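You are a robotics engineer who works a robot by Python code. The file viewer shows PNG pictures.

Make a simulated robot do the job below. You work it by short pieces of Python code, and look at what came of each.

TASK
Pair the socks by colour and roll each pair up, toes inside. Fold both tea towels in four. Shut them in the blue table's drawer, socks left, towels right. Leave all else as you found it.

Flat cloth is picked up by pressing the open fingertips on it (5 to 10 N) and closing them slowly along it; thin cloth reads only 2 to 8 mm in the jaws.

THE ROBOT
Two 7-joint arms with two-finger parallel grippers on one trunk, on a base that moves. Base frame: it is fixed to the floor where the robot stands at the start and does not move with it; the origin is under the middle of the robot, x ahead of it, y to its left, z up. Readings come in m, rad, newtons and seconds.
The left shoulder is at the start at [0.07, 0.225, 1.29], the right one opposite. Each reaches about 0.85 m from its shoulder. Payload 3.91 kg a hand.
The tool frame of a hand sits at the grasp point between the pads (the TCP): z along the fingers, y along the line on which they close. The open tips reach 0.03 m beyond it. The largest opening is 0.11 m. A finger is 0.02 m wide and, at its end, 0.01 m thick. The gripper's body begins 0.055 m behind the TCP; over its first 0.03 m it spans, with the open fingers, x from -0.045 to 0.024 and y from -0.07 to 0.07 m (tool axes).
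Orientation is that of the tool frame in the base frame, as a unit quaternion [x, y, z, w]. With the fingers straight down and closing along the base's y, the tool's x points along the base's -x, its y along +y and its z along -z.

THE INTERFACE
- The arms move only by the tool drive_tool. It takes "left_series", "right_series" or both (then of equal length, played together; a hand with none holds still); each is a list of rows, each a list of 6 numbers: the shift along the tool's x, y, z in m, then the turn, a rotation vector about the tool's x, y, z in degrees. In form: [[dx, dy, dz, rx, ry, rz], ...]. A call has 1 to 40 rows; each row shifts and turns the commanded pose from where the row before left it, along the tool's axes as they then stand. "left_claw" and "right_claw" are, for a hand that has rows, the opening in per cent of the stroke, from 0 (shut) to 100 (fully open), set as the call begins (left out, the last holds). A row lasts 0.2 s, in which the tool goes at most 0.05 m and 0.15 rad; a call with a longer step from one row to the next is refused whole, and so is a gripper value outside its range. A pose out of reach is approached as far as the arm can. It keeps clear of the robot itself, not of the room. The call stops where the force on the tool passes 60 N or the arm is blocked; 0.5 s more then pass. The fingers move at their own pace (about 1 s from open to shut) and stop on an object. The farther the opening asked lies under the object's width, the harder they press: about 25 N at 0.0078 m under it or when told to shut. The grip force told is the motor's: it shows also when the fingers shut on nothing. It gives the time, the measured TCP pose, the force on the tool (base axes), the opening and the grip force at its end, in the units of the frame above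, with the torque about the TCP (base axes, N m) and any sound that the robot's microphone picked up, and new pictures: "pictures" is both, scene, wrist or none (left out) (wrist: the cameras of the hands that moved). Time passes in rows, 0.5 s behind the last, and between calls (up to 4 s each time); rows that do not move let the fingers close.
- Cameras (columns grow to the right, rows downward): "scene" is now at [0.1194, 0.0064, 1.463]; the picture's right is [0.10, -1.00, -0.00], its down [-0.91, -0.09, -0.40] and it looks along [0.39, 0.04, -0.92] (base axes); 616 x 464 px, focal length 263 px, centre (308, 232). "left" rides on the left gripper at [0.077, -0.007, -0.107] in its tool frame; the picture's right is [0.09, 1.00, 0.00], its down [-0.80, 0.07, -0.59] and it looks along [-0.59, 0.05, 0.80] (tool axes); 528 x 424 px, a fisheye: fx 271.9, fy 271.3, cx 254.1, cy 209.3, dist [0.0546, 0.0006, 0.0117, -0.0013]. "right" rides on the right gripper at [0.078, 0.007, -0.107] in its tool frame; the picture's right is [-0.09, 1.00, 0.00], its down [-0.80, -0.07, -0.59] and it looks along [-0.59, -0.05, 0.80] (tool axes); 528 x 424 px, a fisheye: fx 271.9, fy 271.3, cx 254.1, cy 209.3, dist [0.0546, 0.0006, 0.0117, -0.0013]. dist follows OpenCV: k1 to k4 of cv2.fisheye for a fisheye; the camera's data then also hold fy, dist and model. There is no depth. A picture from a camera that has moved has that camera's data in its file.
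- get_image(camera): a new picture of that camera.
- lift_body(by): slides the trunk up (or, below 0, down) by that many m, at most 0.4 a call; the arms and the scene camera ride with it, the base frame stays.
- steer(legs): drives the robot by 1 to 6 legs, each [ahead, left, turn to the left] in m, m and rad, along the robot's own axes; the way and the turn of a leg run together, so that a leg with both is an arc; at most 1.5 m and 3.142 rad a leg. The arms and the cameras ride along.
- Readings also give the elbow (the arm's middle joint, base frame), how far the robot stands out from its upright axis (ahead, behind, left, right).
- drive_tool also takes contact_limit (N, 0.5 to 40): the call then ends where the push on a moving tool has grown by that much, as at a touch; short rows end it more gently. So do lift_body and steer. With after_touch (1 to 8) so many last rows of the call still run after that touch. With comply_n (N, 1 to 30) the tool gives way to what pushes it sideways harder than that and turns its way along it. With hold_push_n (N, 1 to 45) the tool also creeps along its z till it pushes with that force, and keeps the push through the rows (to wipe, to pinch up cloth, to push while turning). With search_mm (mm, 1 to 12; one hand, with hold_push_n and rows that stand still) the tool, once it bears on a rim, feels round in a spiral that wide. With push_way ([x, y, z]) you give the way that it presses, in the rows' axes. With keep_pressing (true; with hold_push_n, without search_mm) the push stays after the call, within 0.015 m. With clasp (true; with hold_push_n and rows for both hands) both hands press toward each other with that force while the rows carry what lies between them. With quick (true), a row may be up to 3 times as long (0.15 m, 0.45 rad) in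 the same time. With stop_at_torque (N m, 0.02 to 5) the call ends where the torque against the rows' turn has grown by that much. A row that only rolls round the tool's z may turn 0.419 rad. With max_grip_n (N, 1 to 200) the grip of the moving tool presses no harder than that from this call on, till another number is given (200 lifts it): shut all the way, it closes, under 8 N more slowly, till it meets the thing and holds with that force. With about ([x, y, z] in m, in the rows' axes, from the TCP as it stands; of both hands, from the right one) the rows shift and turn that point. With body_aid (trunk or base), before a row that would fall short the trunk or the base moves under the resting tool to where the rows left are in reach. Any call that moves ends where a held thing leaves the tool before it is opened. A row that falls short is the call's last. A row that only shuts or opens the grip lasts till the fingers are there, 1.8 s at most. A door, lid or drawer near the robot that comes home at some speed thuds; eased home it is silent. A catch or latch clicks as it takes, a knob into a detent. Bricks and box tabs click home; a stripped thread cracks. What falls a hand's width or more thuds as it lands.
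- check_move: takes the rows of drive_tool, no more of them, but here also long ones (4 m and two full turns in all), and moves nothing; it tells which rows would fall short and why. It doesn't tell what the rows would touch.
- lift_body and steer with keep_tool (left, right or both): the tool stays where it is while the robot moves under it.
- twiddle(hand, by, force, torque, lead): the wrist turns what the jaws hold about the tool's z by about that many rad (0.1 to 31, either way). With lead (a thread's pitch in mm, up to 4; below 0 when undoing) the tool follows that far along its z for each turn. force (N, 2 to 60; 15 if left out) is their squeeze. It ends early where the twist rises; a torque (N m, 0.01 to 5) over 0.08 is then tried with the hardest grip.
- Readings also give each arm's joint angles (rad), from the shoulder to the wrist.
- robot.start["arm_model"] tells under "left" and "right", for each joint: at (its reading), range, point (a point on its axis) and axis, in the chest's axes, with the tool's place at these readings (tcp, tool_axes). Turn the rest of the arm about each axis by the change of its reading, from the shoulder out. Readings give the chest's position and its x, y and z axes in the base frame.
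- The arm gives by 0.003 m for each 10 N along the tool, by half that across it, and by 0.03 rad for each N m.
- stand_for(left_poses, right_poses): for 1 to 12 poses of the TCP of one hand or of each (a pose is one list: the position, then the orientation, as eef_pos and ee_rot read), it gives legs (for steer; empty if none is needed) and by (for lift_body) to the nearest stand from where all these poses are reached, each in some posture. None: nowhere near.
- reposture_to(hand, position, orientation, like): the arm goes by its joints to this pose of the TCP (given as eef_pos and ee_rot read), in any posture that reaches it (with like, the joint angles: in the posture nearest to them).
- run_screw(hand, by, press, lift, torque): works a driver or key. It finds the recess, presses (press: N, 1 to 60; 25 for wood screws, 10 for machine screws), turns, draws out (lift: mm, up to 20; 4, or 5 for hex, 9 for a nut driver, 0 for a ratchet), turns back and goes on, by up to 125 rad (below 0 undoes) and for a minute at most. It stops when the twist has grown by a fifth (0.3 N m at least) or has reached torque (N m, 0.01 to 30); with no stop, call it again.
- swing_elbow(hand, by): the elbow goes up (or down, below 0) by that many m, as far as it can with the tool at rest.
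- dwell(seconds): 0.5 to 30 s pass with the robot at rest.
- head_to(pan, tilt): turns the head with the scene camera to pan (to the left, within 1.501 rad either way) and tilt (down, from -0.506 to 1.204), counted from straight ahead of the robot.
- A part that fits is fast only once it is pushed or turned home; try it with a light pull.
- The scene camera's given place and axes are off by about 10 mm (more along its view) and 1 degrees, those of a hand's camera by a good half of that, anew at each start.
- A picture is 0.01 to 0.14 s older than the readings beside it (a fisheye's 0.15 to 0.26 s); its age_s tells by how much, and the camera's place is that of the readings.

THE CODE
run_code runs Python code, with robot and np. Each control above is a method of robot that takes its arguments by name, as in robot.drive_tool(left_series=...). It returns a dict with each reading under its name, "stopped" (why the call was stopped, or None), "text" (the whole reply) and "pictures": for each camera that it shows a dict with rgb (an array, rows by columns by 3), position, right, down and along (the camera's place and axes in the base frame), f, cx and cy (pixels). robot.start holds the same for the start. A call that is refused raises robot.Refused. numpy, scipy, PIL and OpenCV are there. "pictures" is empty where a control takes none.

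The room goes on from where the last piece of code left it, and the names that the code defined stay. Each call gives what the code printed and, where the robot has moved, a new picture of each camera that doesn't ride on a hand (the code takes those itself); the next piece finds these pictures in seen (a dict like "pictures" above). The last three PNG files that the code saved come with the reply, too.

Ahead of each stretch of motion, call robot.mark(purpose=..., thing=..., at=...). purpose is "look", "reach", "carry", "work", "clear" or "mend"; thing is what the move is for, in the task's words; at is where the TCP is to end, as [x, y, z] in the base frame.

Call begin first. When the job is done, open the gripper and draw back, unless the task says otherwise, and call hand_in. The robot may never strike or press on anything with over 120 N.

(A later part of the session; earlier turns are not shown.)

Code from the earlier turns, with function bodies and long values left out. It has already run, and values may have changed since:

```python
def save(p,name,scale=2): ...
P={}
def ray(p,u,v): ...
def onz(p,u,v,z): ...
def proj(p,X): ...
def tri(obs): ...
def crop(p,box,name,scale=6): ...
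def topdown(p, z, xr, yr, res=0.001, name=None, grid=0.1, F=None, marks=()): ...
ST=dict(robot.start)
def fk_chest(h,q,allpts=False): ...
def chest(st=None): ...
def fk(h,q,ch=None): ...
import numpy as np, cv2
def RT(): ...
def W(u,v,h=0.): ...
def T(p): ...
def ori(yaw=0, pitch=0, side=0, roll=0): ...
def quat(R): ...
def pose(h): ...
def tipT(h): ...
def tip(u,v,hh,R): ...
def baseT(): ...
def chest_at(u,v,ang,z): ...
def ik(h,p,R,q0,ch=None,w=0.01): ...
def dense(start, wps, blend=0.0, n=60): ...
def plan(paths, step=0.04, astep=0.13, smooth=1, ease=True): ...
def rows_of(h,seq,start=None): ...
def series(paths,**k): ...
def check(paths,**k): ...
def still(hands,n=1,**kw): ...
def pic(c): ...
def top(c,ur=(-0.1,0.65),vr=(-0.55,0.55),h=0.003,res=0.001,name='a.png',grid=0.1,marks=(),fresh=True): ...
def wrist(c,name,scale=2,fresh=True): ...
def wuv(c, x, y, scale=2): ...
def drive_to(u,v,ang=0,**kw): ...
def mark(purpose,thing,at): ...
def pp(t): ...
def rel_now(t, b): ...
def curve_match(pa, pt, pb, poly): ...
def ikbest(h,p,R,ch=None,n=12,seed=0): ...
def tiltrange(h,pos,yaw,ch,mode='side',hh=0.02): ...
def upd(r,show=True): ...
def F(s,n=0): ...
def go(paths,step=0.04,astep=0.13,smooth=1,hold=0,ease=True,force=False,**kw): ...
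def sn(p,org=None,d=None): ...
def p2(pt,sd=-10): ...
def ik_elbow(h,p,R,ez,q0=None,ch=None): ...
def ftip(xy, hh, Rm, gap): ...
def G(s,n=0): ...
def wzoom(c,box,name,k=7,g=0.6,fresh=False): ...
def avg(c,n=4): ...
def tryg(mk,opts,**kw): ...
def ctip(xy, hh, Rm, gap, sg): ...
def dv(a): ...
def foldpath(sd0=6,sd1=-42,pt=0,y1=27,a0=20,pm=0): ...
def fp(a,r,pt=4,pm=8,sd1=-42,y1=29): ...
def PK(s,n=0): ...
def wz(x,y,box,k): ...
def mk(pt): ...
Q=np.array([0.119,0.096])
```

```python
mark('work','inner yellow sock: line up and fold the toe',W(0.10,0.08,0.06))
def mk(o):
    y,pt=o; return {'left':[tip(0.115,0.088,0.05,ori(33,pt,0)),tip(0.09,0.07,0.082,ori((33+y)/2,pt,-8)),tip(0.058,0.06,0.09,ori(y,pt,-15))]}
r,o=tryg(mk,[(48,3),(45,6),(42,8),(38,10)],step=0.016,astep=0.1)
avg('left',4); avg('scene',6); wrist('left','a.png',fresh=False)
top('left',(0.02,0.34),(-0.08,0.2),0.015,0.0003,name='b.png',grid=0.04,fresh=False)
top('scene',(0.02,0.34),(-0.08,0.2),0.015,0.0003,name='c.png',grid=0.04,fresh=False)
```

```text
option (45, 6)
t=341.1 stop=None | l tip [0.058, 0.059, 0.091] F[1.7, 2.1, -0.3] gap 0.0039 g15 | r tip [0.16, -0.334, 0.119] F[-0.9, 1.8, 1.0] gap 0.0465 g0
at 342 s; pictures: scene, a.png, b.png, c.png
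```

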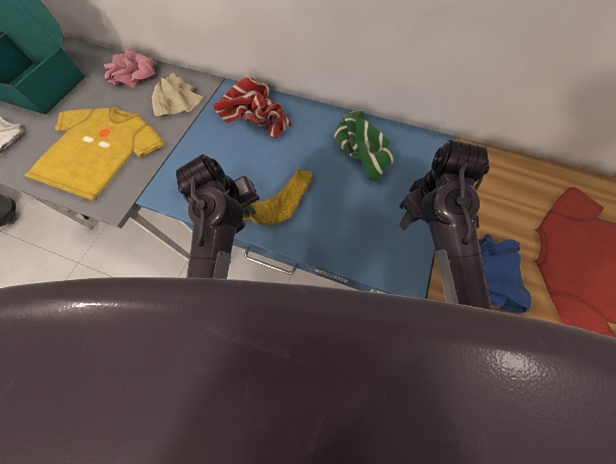

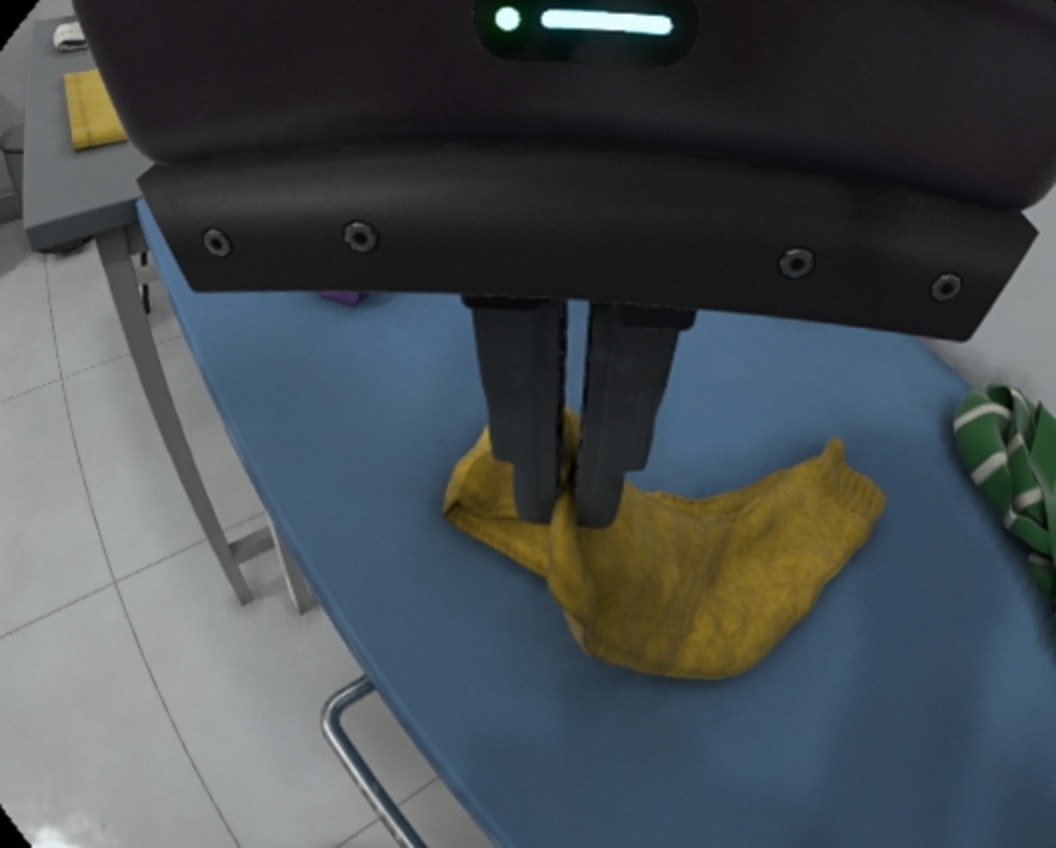

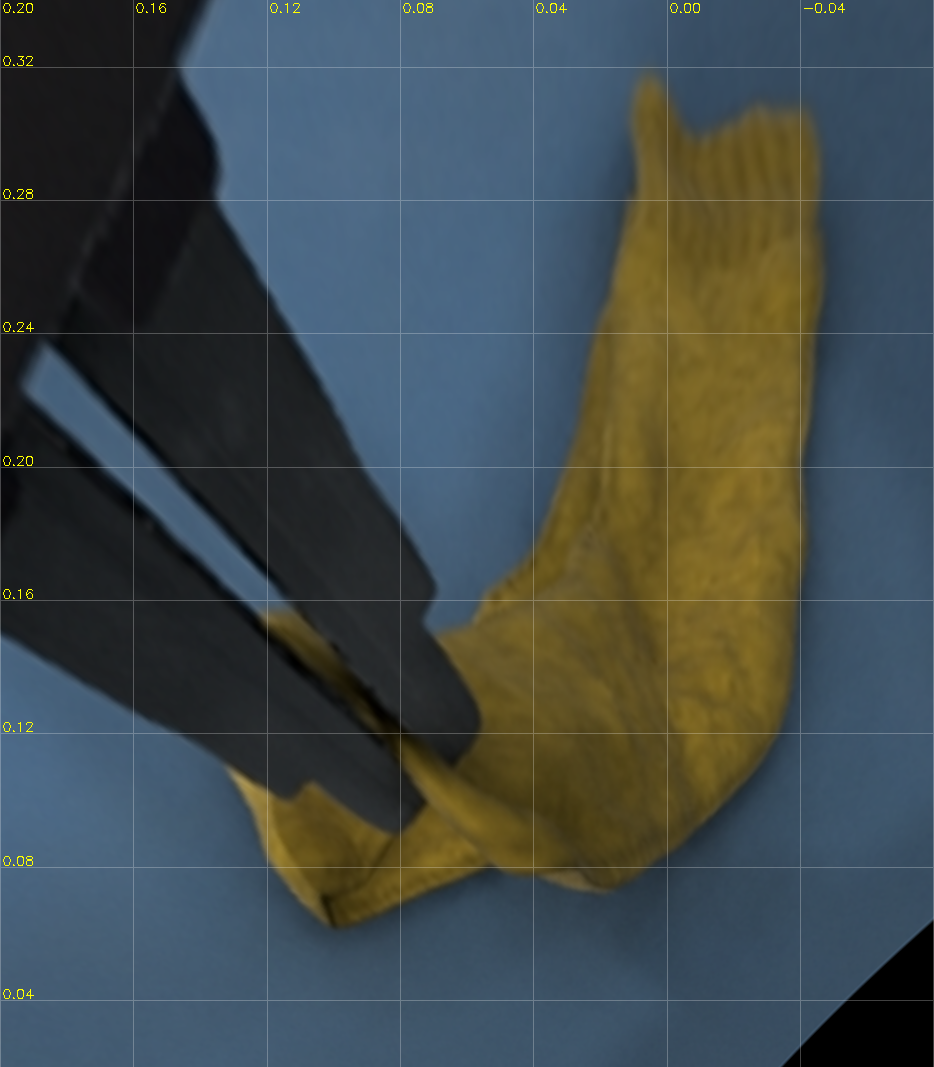

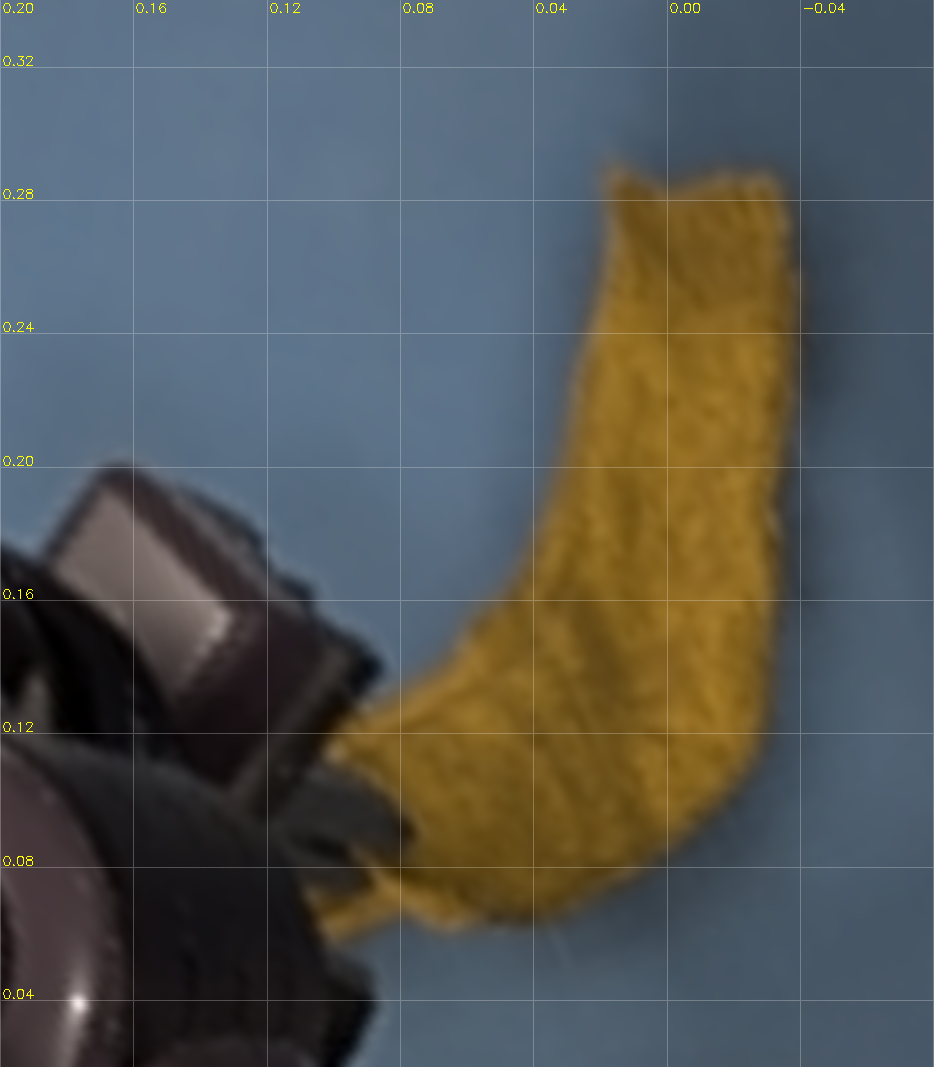

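```python
def mk(o):
    pt=o; return {'left':[tip(0.07,0.10,0.07,ori(32,pt,-20)),tip(0.08,0.134,0.04,ori(22,pt,-25))]}
r,o=tryg(mk,[4,7,10],step=0.016,astep=0.1)
avg('left',4); avg('scene',6); wrist('left','a.png',fresh=False)
top('left',(0.02,0.34),(-0.08,0.2),0.015,0.0003,name='b.png',grid=0.04,fresh=False)
top('scene',(0.02,0.34),(-0.08,0.2),0.015,0.0003,name='c.png',grid=0.04,fresh=False)
```

```text
Traceback (most recent call last):
  File "code141", line 3, in <module>
    r,o=tryg(mk,[4,7,10],step=0.016,astep=0.1)
        ~~~~^^^^^^^^^^^^^^^^^^^^^^^^^^^^^^^^^^
  File "code67", line 10, in tryg
    raise RuntimeError('not moved: '+r['text'])
RuntimeError: not moved: left hand would fall short: row 1, 2, 3, 4, 5, 6, 7, 8 (row 1: the arm would meet the robot's body; short by 0.009 m and 0.035 rad; another posture of the arm reaches the last pose; with body_aid the robot looks for a place from which the rows are in reach)
at 342 s; pictures: scene
```

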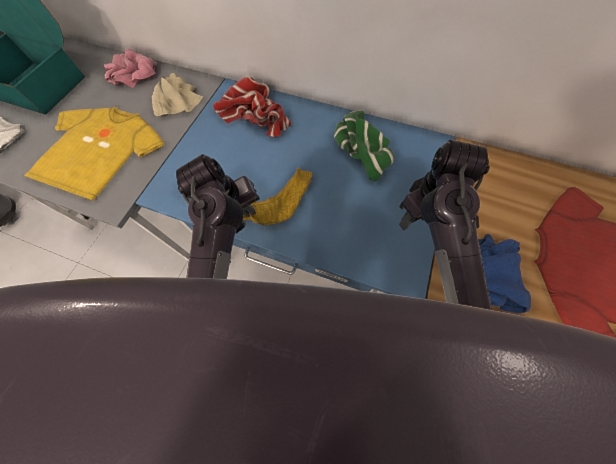

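```python
print(ST['left_joint angles'],T(ST['left_elbow']))
def mk(o):
    y1,pt,sd,y2=o; return {'left':[tip(0.072,0.10,0.07,ori(y1,pt,sd)),tip(0.08,0.134,0.04,ori(y2,pt,sd))]}
r,o=tryg(mk,[(38,12,-8,24),(40,15,-8,24),(40,18,-5,24),(42,10,0,30),(42,15,0,30),(45,20,-10,35)],step=0.016,astep=0.1)
avg('left',4); avg('scene',6); wrist('left','a.png',fresh=False)
top('left',(0.02,0.34),(-0.08,0.2),0.015,0.0003,name='b.png',grid=0.04,fresh=False)
top('scene',(0.02,0.34),(-0.08,0.2),0.015,0.0003,name='c.png',grid=0.04,fresh=False)
```

```text
[-0.178, -0.161, -0.017, 1.998, 0.539, -1.611, -0.047] [-0.3176 -0.0522  0.244 ]
option (40, 18, -5, 24)
t=344.4 stop=None | l tip [0.079, 0.132, 0.041] F[0.1, -1.7, -1.2] gap 0.0039 g14 | r tip [0.16, -0.334, 0.12] F[-2.6, 2.6, 0.1] gap 0.0465 g0
at 344 s; pictures: scene, a.png, b.png, c.png
```

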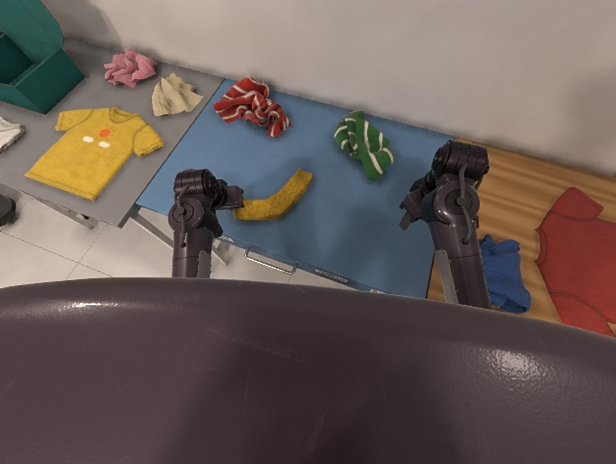

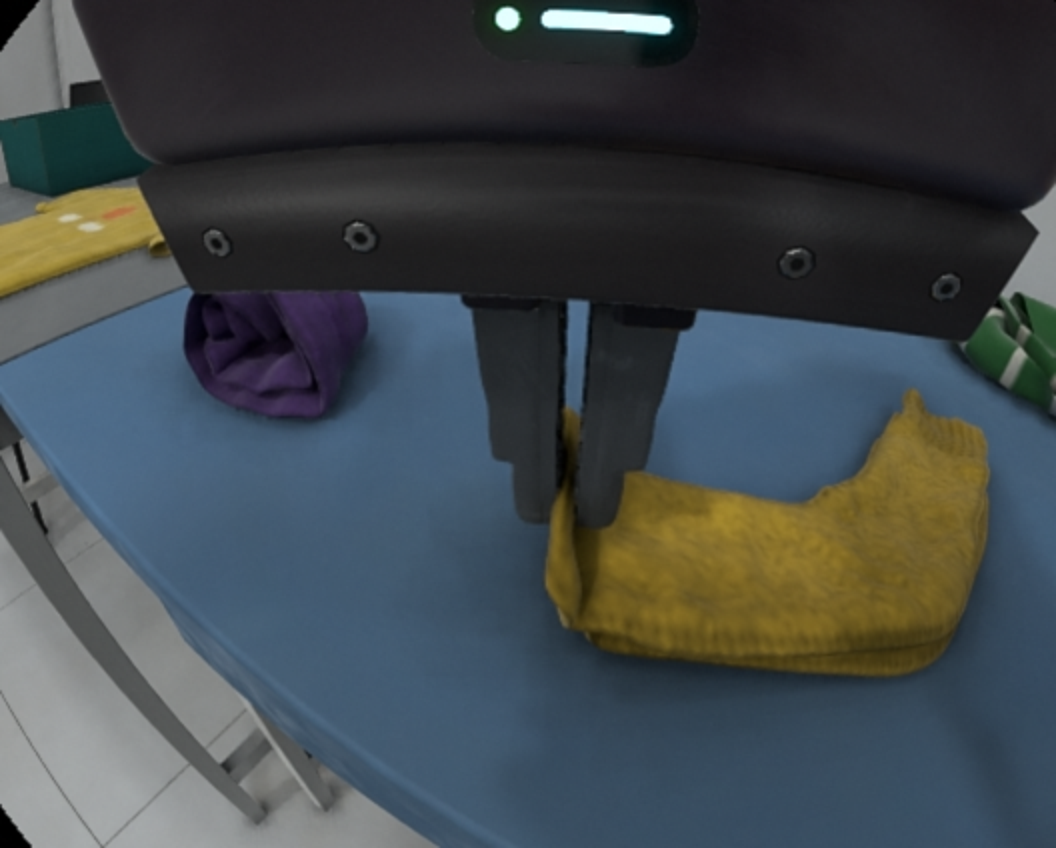

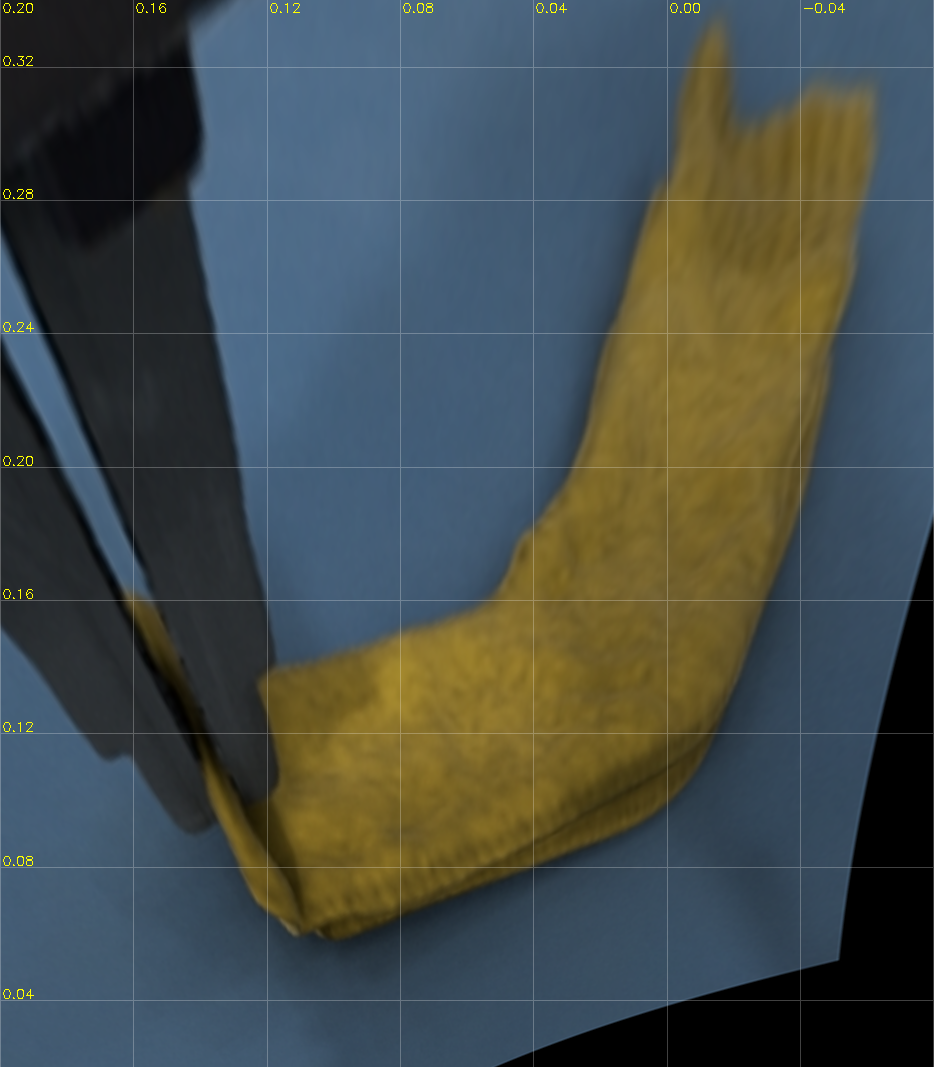

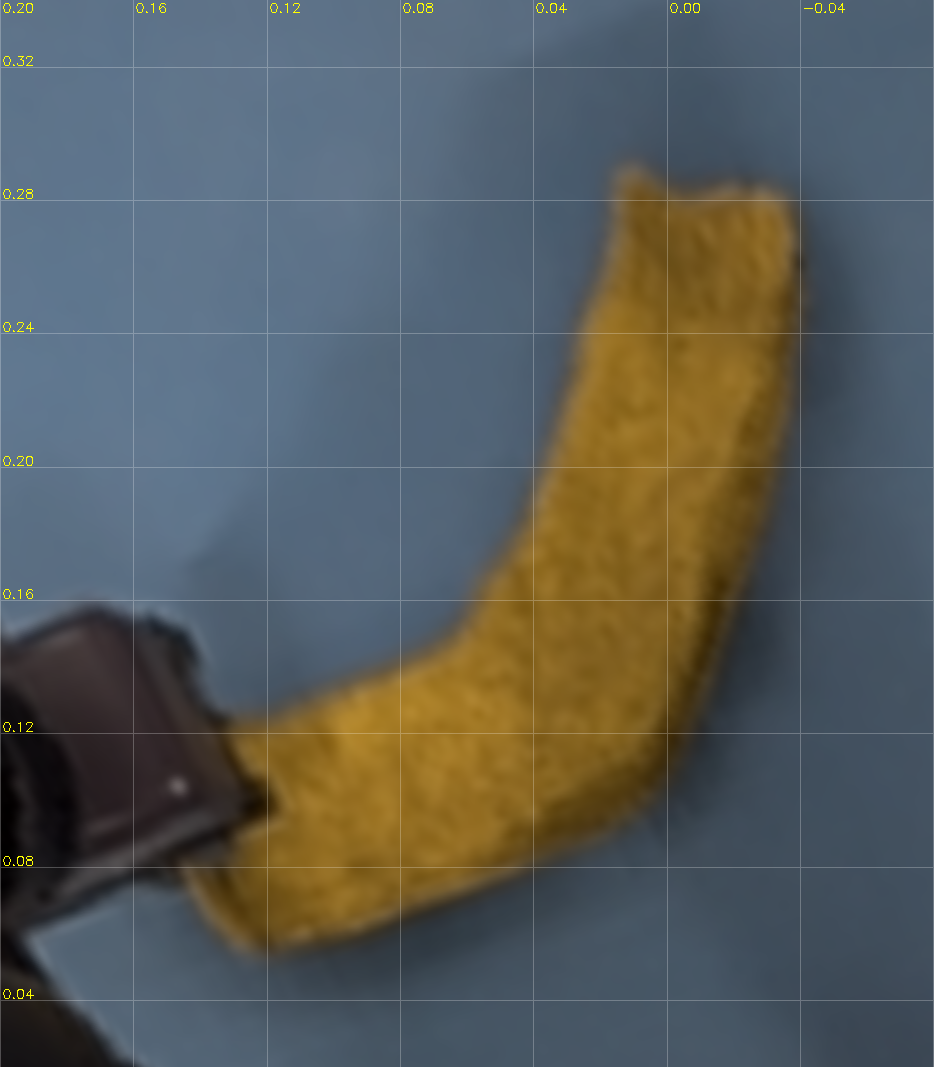

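```python
toe=np.array([0.089,0.118]); fd=dv(-69)
def mk(o):
    pt,sd=o; return {'left':[ftip(F(-0.005),0.05,ori(22,13,8),0.004),ftip(F(0.012),0.051,ori(21,(13+pt)/2,sd*0.65),0.004),ftip(F(0.028),0.04,ori(21,pt,sd),0.004)]}
r,o=tryg(mk,[(4,42),(8,42),(4,38),(8,38),(12,38),(8,34),(14,34),(10,30)],step=0.012,astep=0.1)
avg('left',4); wzoom('left',(340,330,860,710),'a.png',k=4,g=0.9); crop(pic('scene'),(215,165,315,235),'b.png',10)
```

```text
option (4, 42)
t=346.9 stop=None | l tip [0.098, 0.093, 0.041] F[0.6, 2.9, -2.5] gap 0.0039 g14 | r tip [0.16, -0.334, 0.119] F[-2.4, 2.3, 0.8] gap 0.0465 g0
at 347 s; pictures: scene, a.png, b.png
```

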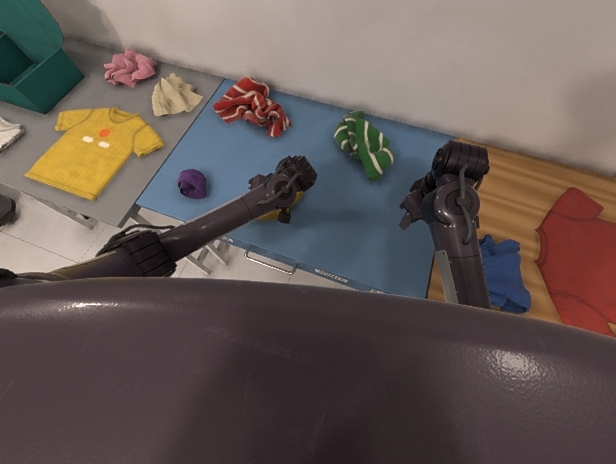

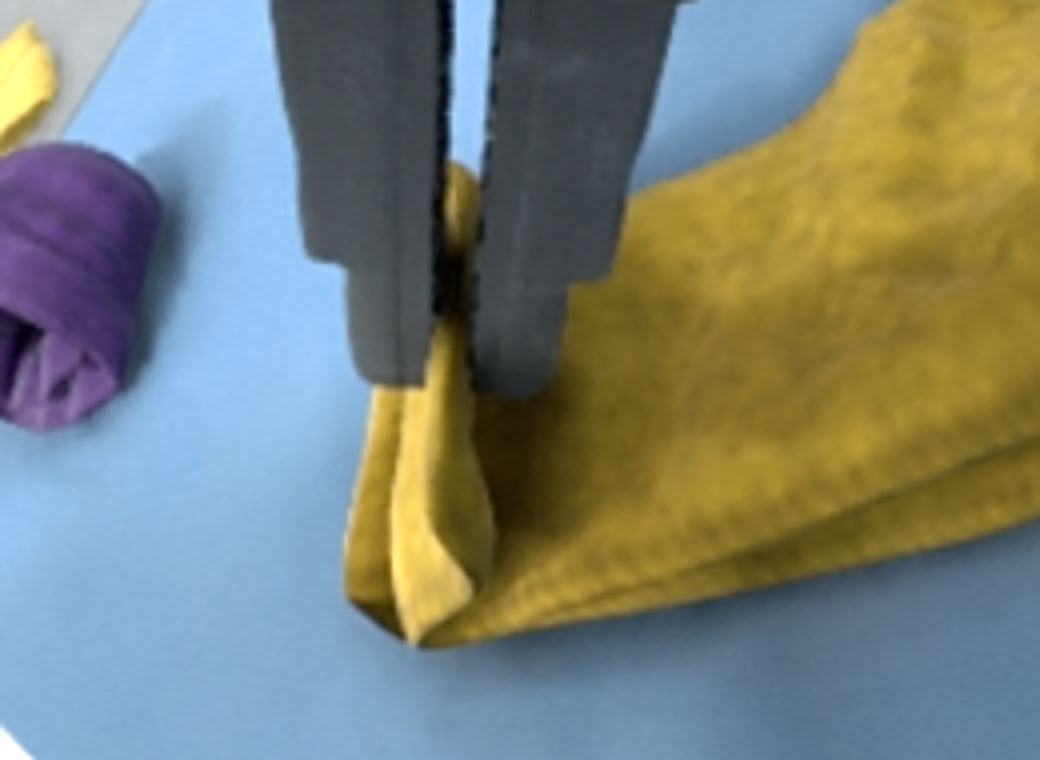

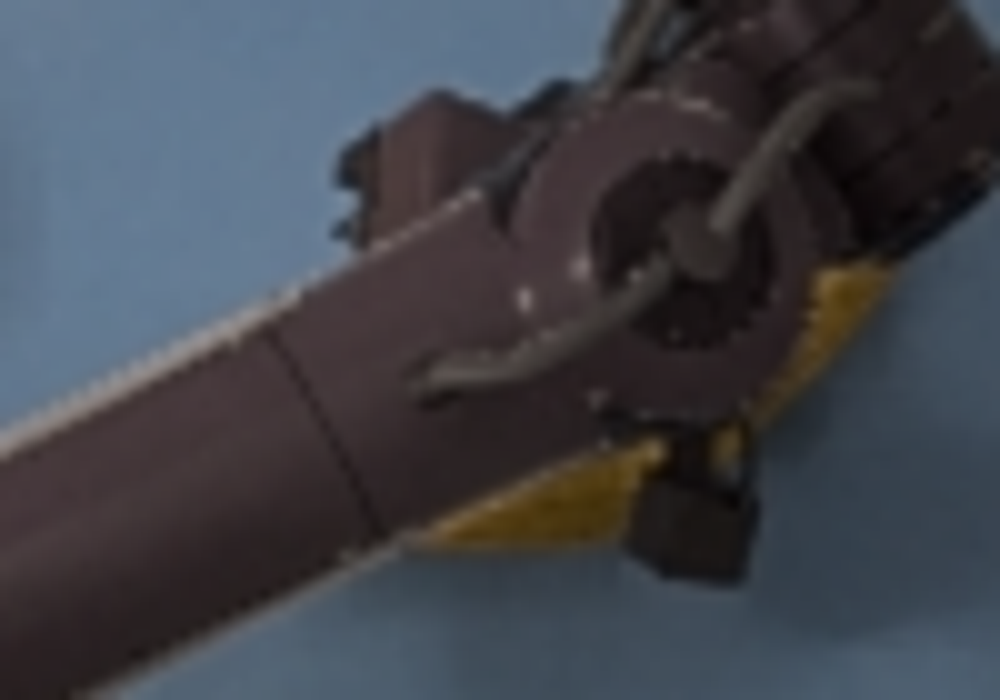

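```python
path=[ctip(F(0.029),0.039,ori(21,4,32),0.016,1),ctip(F(0.029),0.034,ori(21,5,16),0.028,1),ctip(F(0.028),0.028,ori(21,5,2),0.036,1),ctip(F(0.027),0.0205,ori(21,5,0),0.036,1)]
r=go({'left':path},step=0.02,astep=0.14,left_claw=33,hold=2)
avg('left',4); wzoom('left',(340,330,860,710),'a.png',k=4,g=0.9)
```

```text
t=348.8 stop=None | l tip [0.106, 0.076, 0.021] F[0.1, 2.2, 1.5] gap 0.0367 g0 | r tip [0.16, -0.334, 0.119] F[-2.1, 2.6, 0.1] gap 0.0465 g0
    {'left_mean force': [-0.77, 2.26, 1.34], 'right_mean force': [-2.86, 1.7, 0.12]}
at 349 s; pictures: scene, a.png
```

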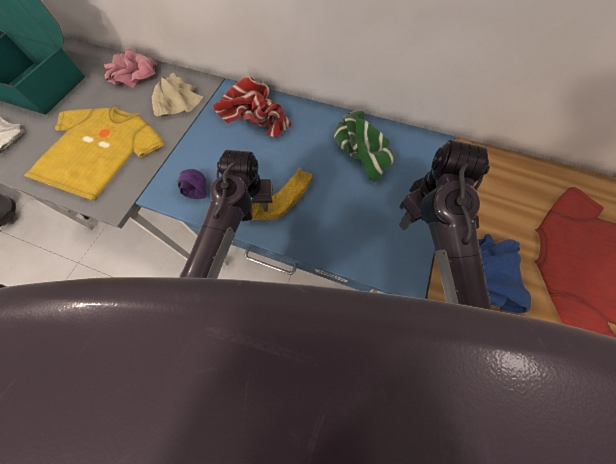

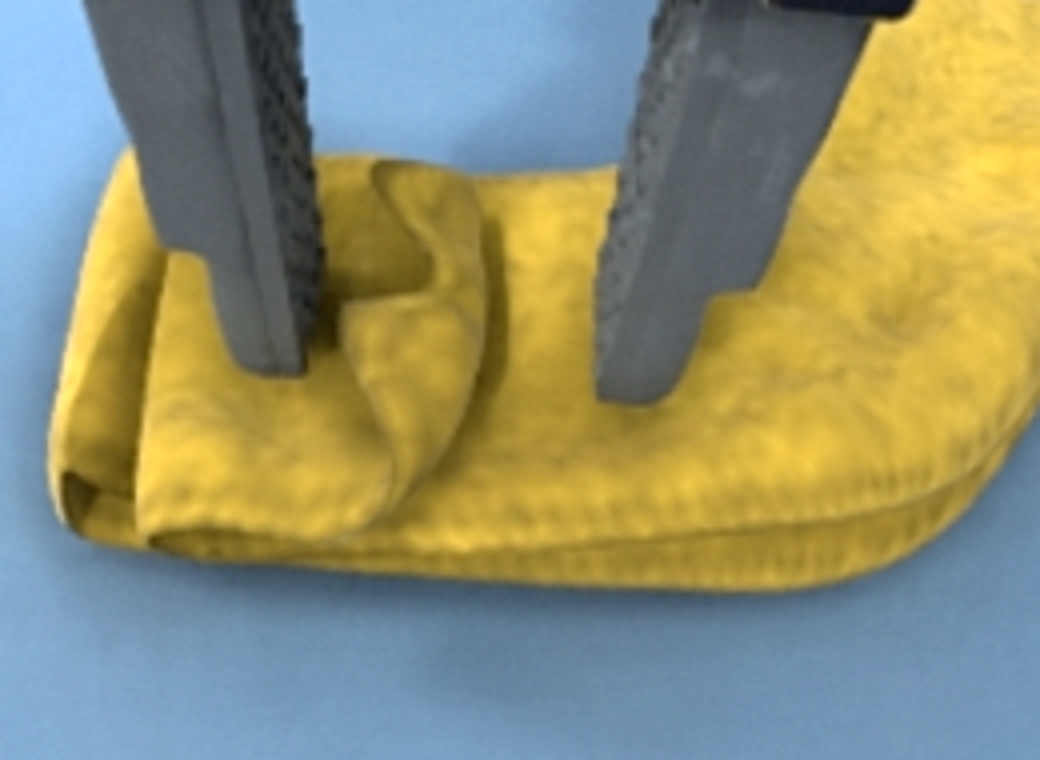

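```python
mark('work','yellow socks: roll the toes in',ftip(F(0.04),0.02,ori(22,5,-10),0.01)[0])
def mk(pt): return {'left':[ftip(F(0.066),0.046,ori(21,pt,-2),0.04),ftip(F(0.045,-0.001),0.05,ori(23,pt,-8),0.052)]}
r,o=tryg(mk,[5,8,11,14],step=0.018,left_claw=47)
avg('left',3); wzoom('left',(340,330,860,710),'a.png',k=4,g=0.9)
top('left',(0.03,0.20),(0.0,0.18),0.022,0.0002,name='b.png',grid=0.02,fresh=False,marks=[F(0),F(0.04)])
```

```text
option 5
t=350.2 stop=None | l tip [0.094, 0.099, 0.046] F[-0.3, 3.3, 0.8] gap 0.0517 g0 | r tip [0.16, -0.334, 0.119] F[-2.1, 2.6, 0.1] gap 0.0465 g0
at 350 s; pictures: scene, a.png, b.png
```

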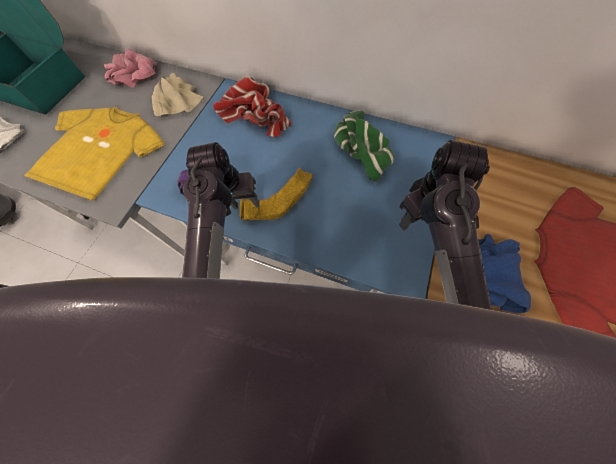

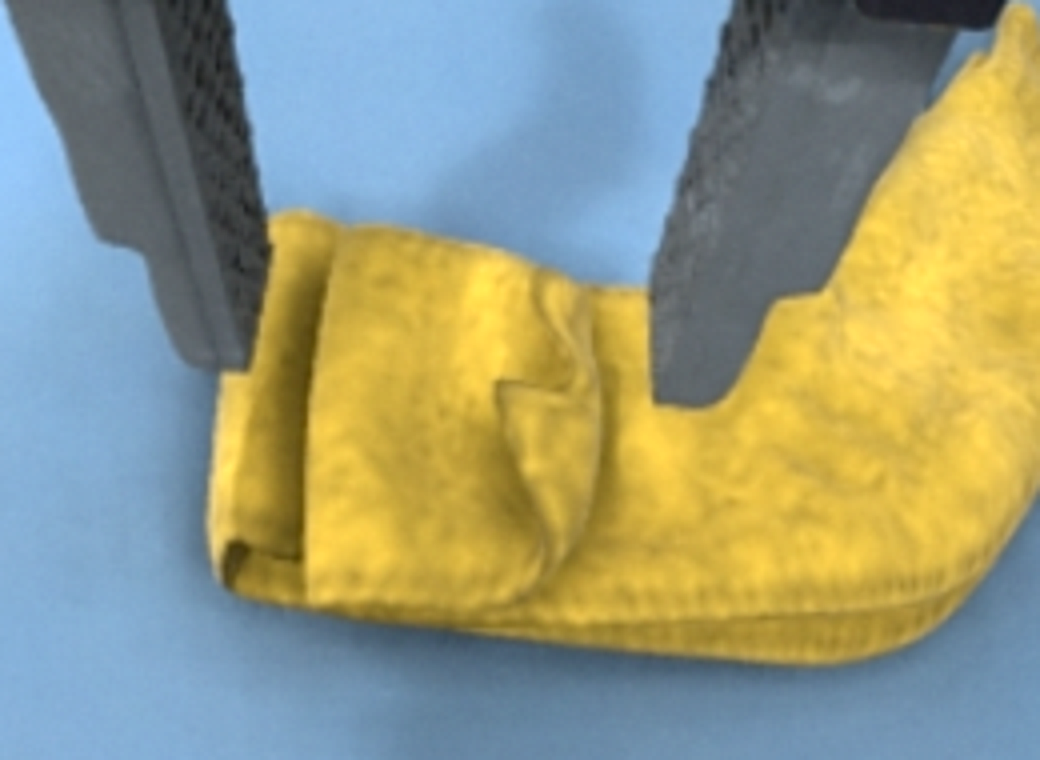

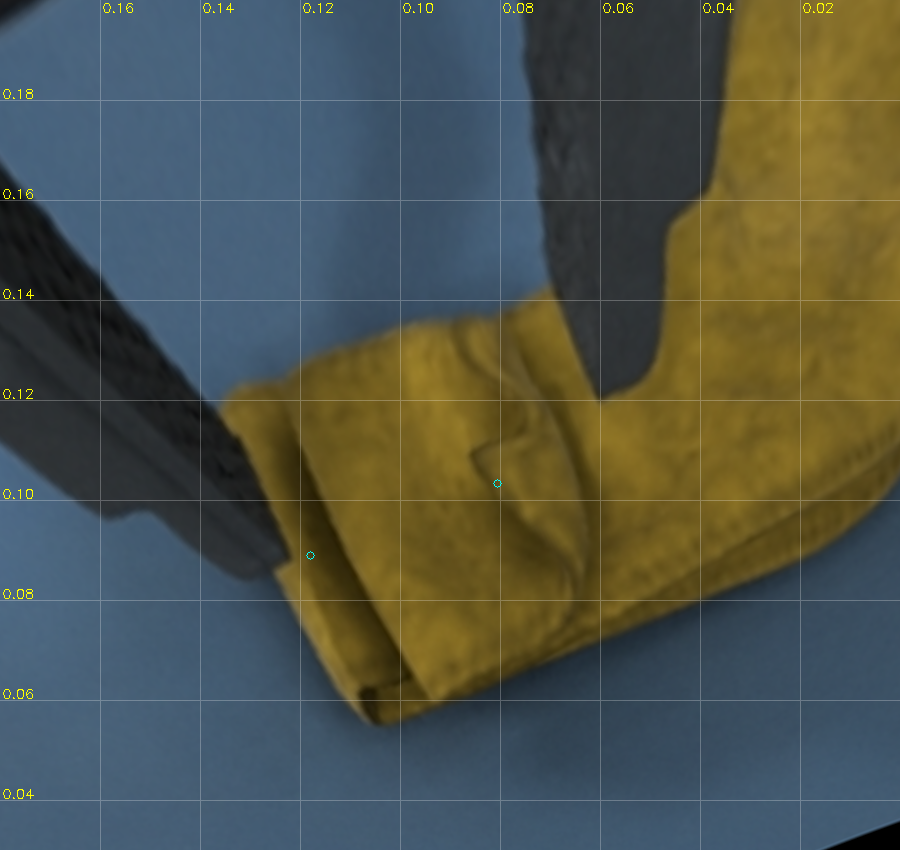

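```python
Q=F(0.034,0.001)
def mk(pt): return {'left':[ftip(Q,0.036,ori(24,pt,-9),0.054),ftip(Q,0.0195,ori(24,pt,-9),0.054)]}
r,o=tryg(mk,[4,6,8,11],step=0.012,left_claw=49,hold=1); PT=o
wzoom('left',(340,330,860,710),'a.png',k=4,g=0.9,fresh=True)
r=go({'left':[ftip(Q,0.019,ori(24,PT,-13),0.032)]},step=0.004,astep=0.03,left_claw=29,hold=1,max_grip_n=18)
wzoom('left',(340,330,860,710),'b.png',k=4,g=0.9,fresh=True)
```

```text
option 4
t=351.2 stop=None | l tip [0.091, 0.11, 0.017] F[-0.5, 0.6, 1.4] gap 0.0546 g0 | r tip [0.16, -0.334, 0.12] F[-2.3, 2.4, 0.3] gap 0.0465 g0
t=353.4 stop=None | l tip [0.096, 0.103, 0.016] F[-3.6, 5.4, 6.4] gap 0.0328 g1 | r tip [0.16, -0.333, 0.119] F[-0.3, 0.7, -1.0] gap 0.0465 g0
at 353 s; pictures: scene, a.png, b.png
```

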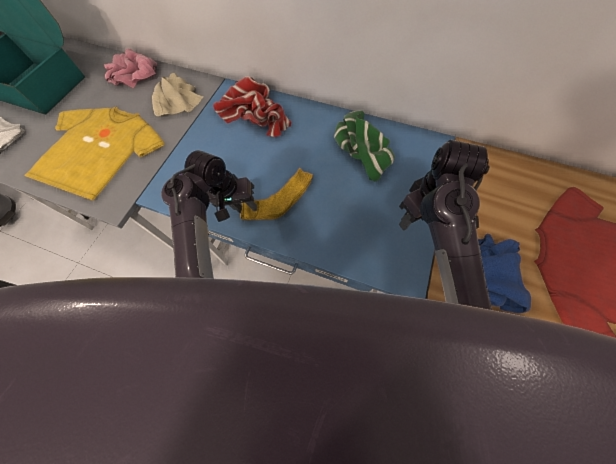

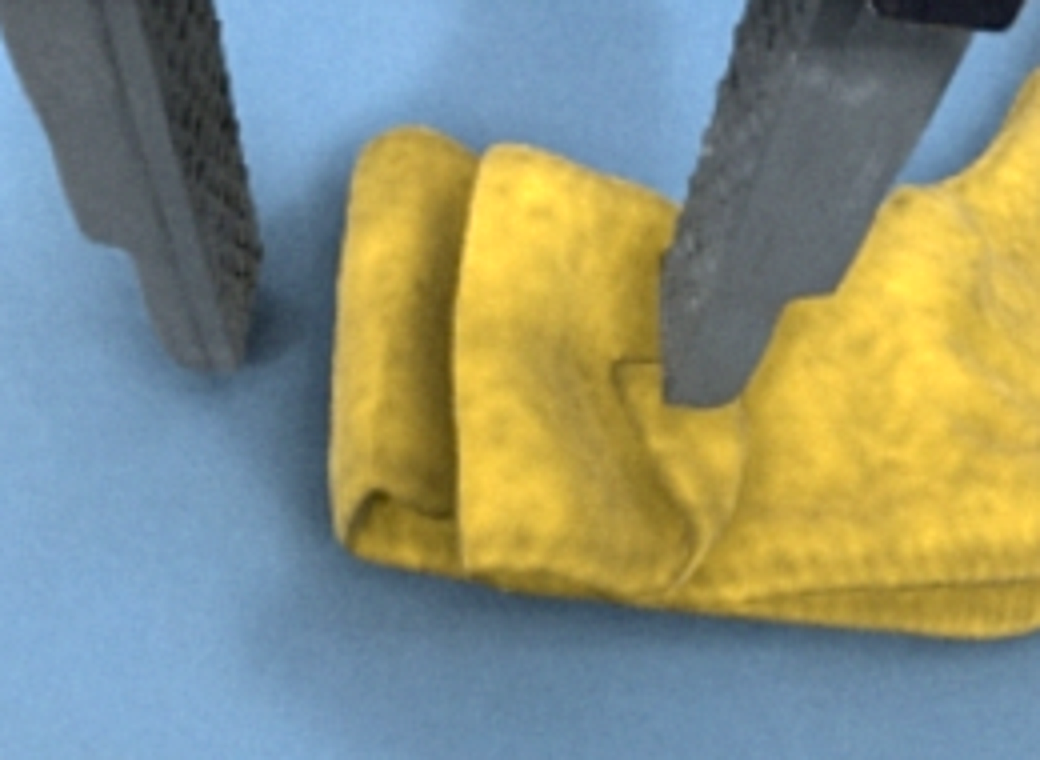

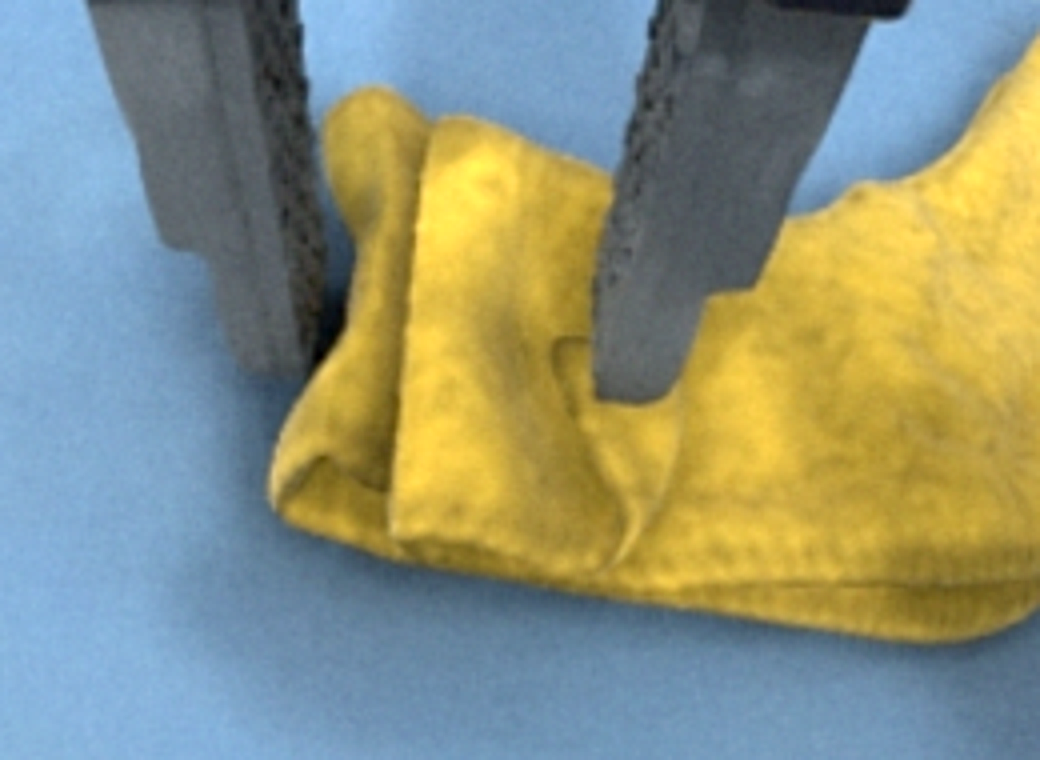

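```python
r=go({'left':[ftip(Q,0.018,ori(24,PT,-14),0.018),ftip(Q,0.0178,ori(24,PT,-14),0.006)]},step=0.0035,astep=0.03,left_claw=0,hold=3,max_grip_n=22)
avg('left',3); wzoom('left',(340,330,860,710),'a.png',k=4,g=0.9)
```

```text
t=355.2 stop=None | l tip [0.102, 0.088, 0.017] F[-0.6, 3.1, 4.8] gap 0.0070 g22 | r tip [0.16, -0.334, 0.12] F[-0.8, 0.3, -1.0] gap 0.0465 g0
    {'left_mean force': [-1.95, 2.69, 4.84], 'right_mean force': [-0.92, -0.02, -0.99]}
at 357 s; pictures: scene, a.png
```

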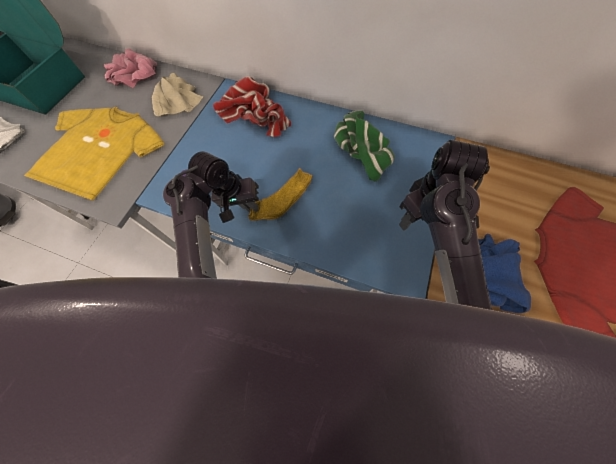

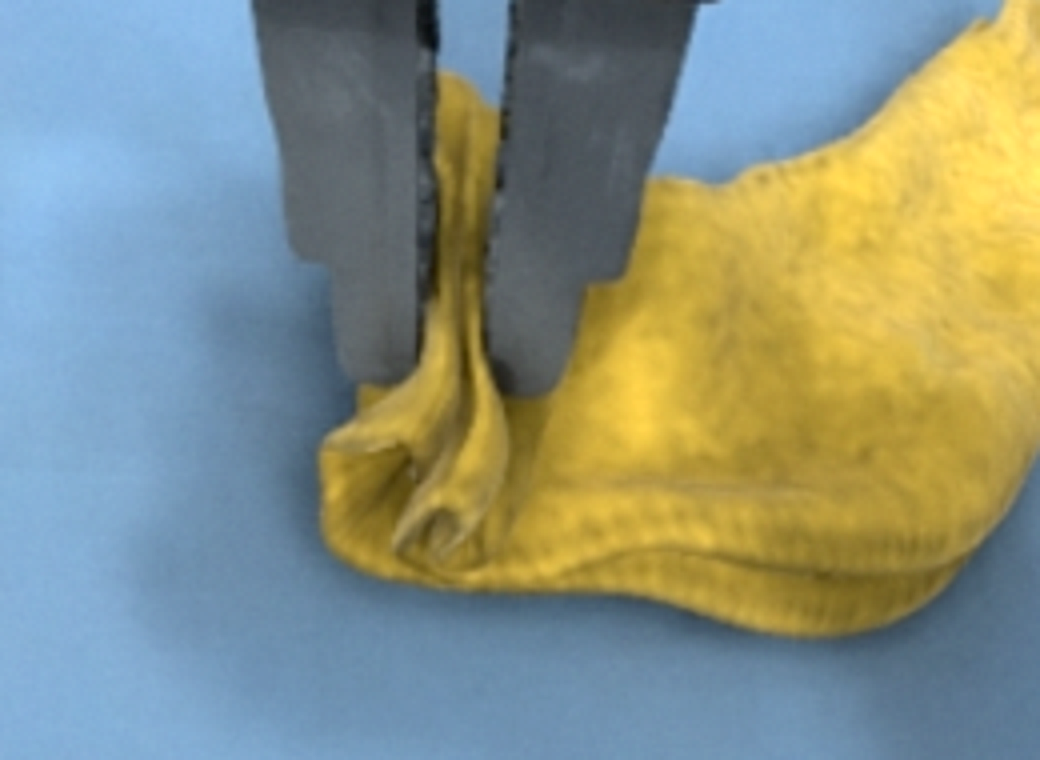

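```python
def mk(o):
    pt,sd=o; return {'left':[ftip(F(0.037,0.001),0.031,ori(23,6,-4),0.007),ftip(F(0.049,0.001),0.042,ori(22,7,12),0.007),ftip(F(0.064,0.001),0.04,ori(21,(7+pt)/2,sd*0.72),0.007),ftip(F(0.075,0.001),0.029,ori(21,pt,sd),0.007)]}
r,o=tryg(mk,[(4,42),(8,42),(4,38),(8,38),(12,38),(8,34),(14,34)],step=0.011,astep=0.11)
avg('left',4); wzoom('left',(340,330,860,710),'a.png',k=4,g=0.9)
```

```text
option (4, 42)
t=363.1 stop=None | l tip [0.115, 0.051, 0.029] F[1.4, 1.6, -0.2] gap 0.0068 g22 | r tip [0.16, -0.334, 0.119] F[-0.2, 0.2, -0.1] gap 0.0465 g0
at 365 s; pictures: scene, a.png
```

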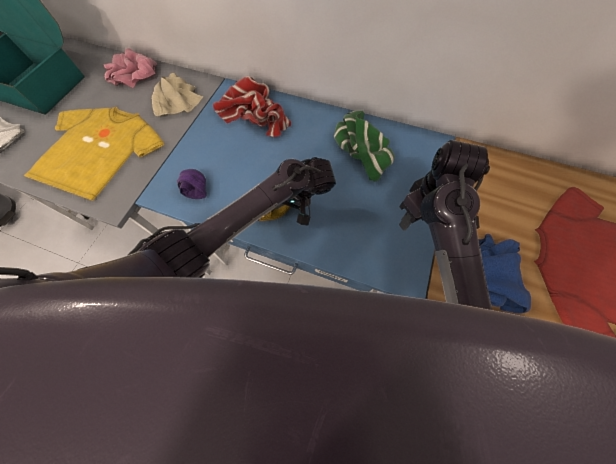

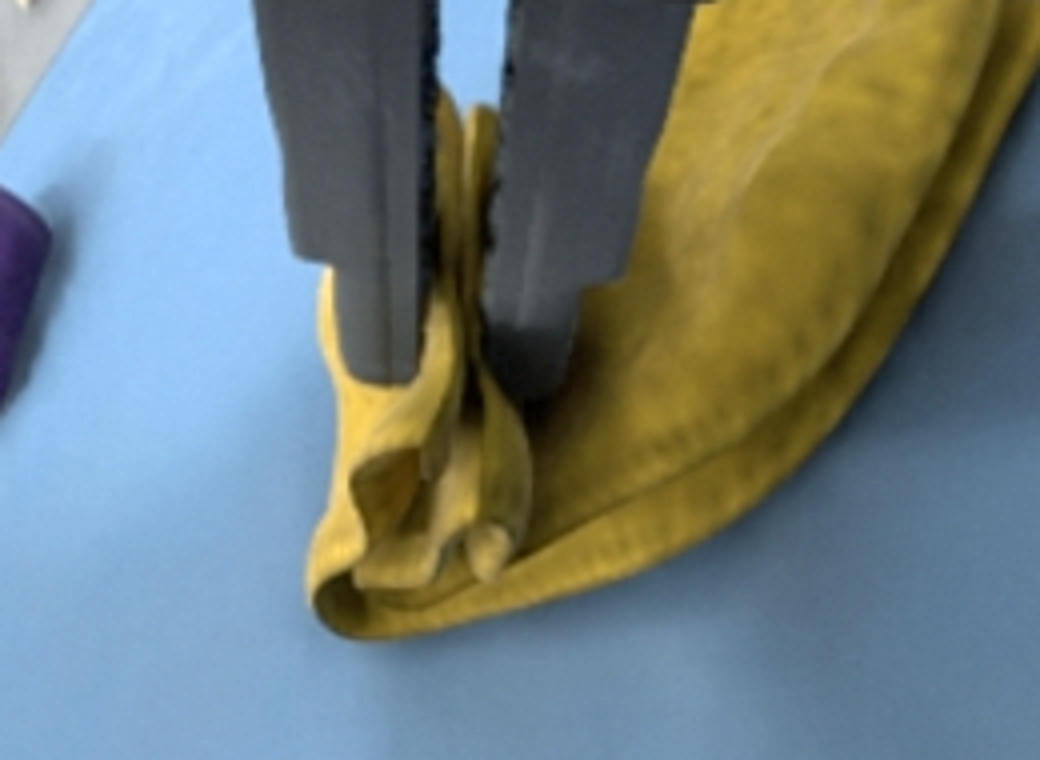

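```python
p0,R0=pose('left'); q=T(p0+R0[:,2]*0.03+R0[:,1]*0.0034); s0=sn(q); print(s0,q)
def mk(pt): return {'left':[ctip(F(0.072,0.001),0.034,ori(21,pt,32),0.018,1),ctip(F(0.073,0.001),0.031,ori(21,pt,17),0.034,1),ctip(F(0.074,0.001),0.026,ori(21,pt,2),0.05,1),ctip(F(0.074,0.001),0.0225,ori(21,pt,-3),0.052,1)]}
r,o=tryg(mk,[4,6,9],step=0.02,astep=0.14,left_claw=47,hold=3)
avg('left',4); wzoom('left',(340,330,860,710),'a.png',k=4,g=0.9)
```

```text
[0.0696 0.    ] [0.114  0.053  0.0315]
option 4
t=372.7 stop=None | l tip [0.126, 0.024, 0.023] F[0.4, 0.5, -1.7] gap 0.0515 g0 | r tip [0.16, -0.334, 0.119] F[-0.6, 1.8, 0.2] gap 0.0465 g0
    {'left_mean force': [0.3, 0.77, -1.64], 'right_mean force': [-1.15, 1.5, 0.14]}
at 373 s; pictures: scene, a.png
```

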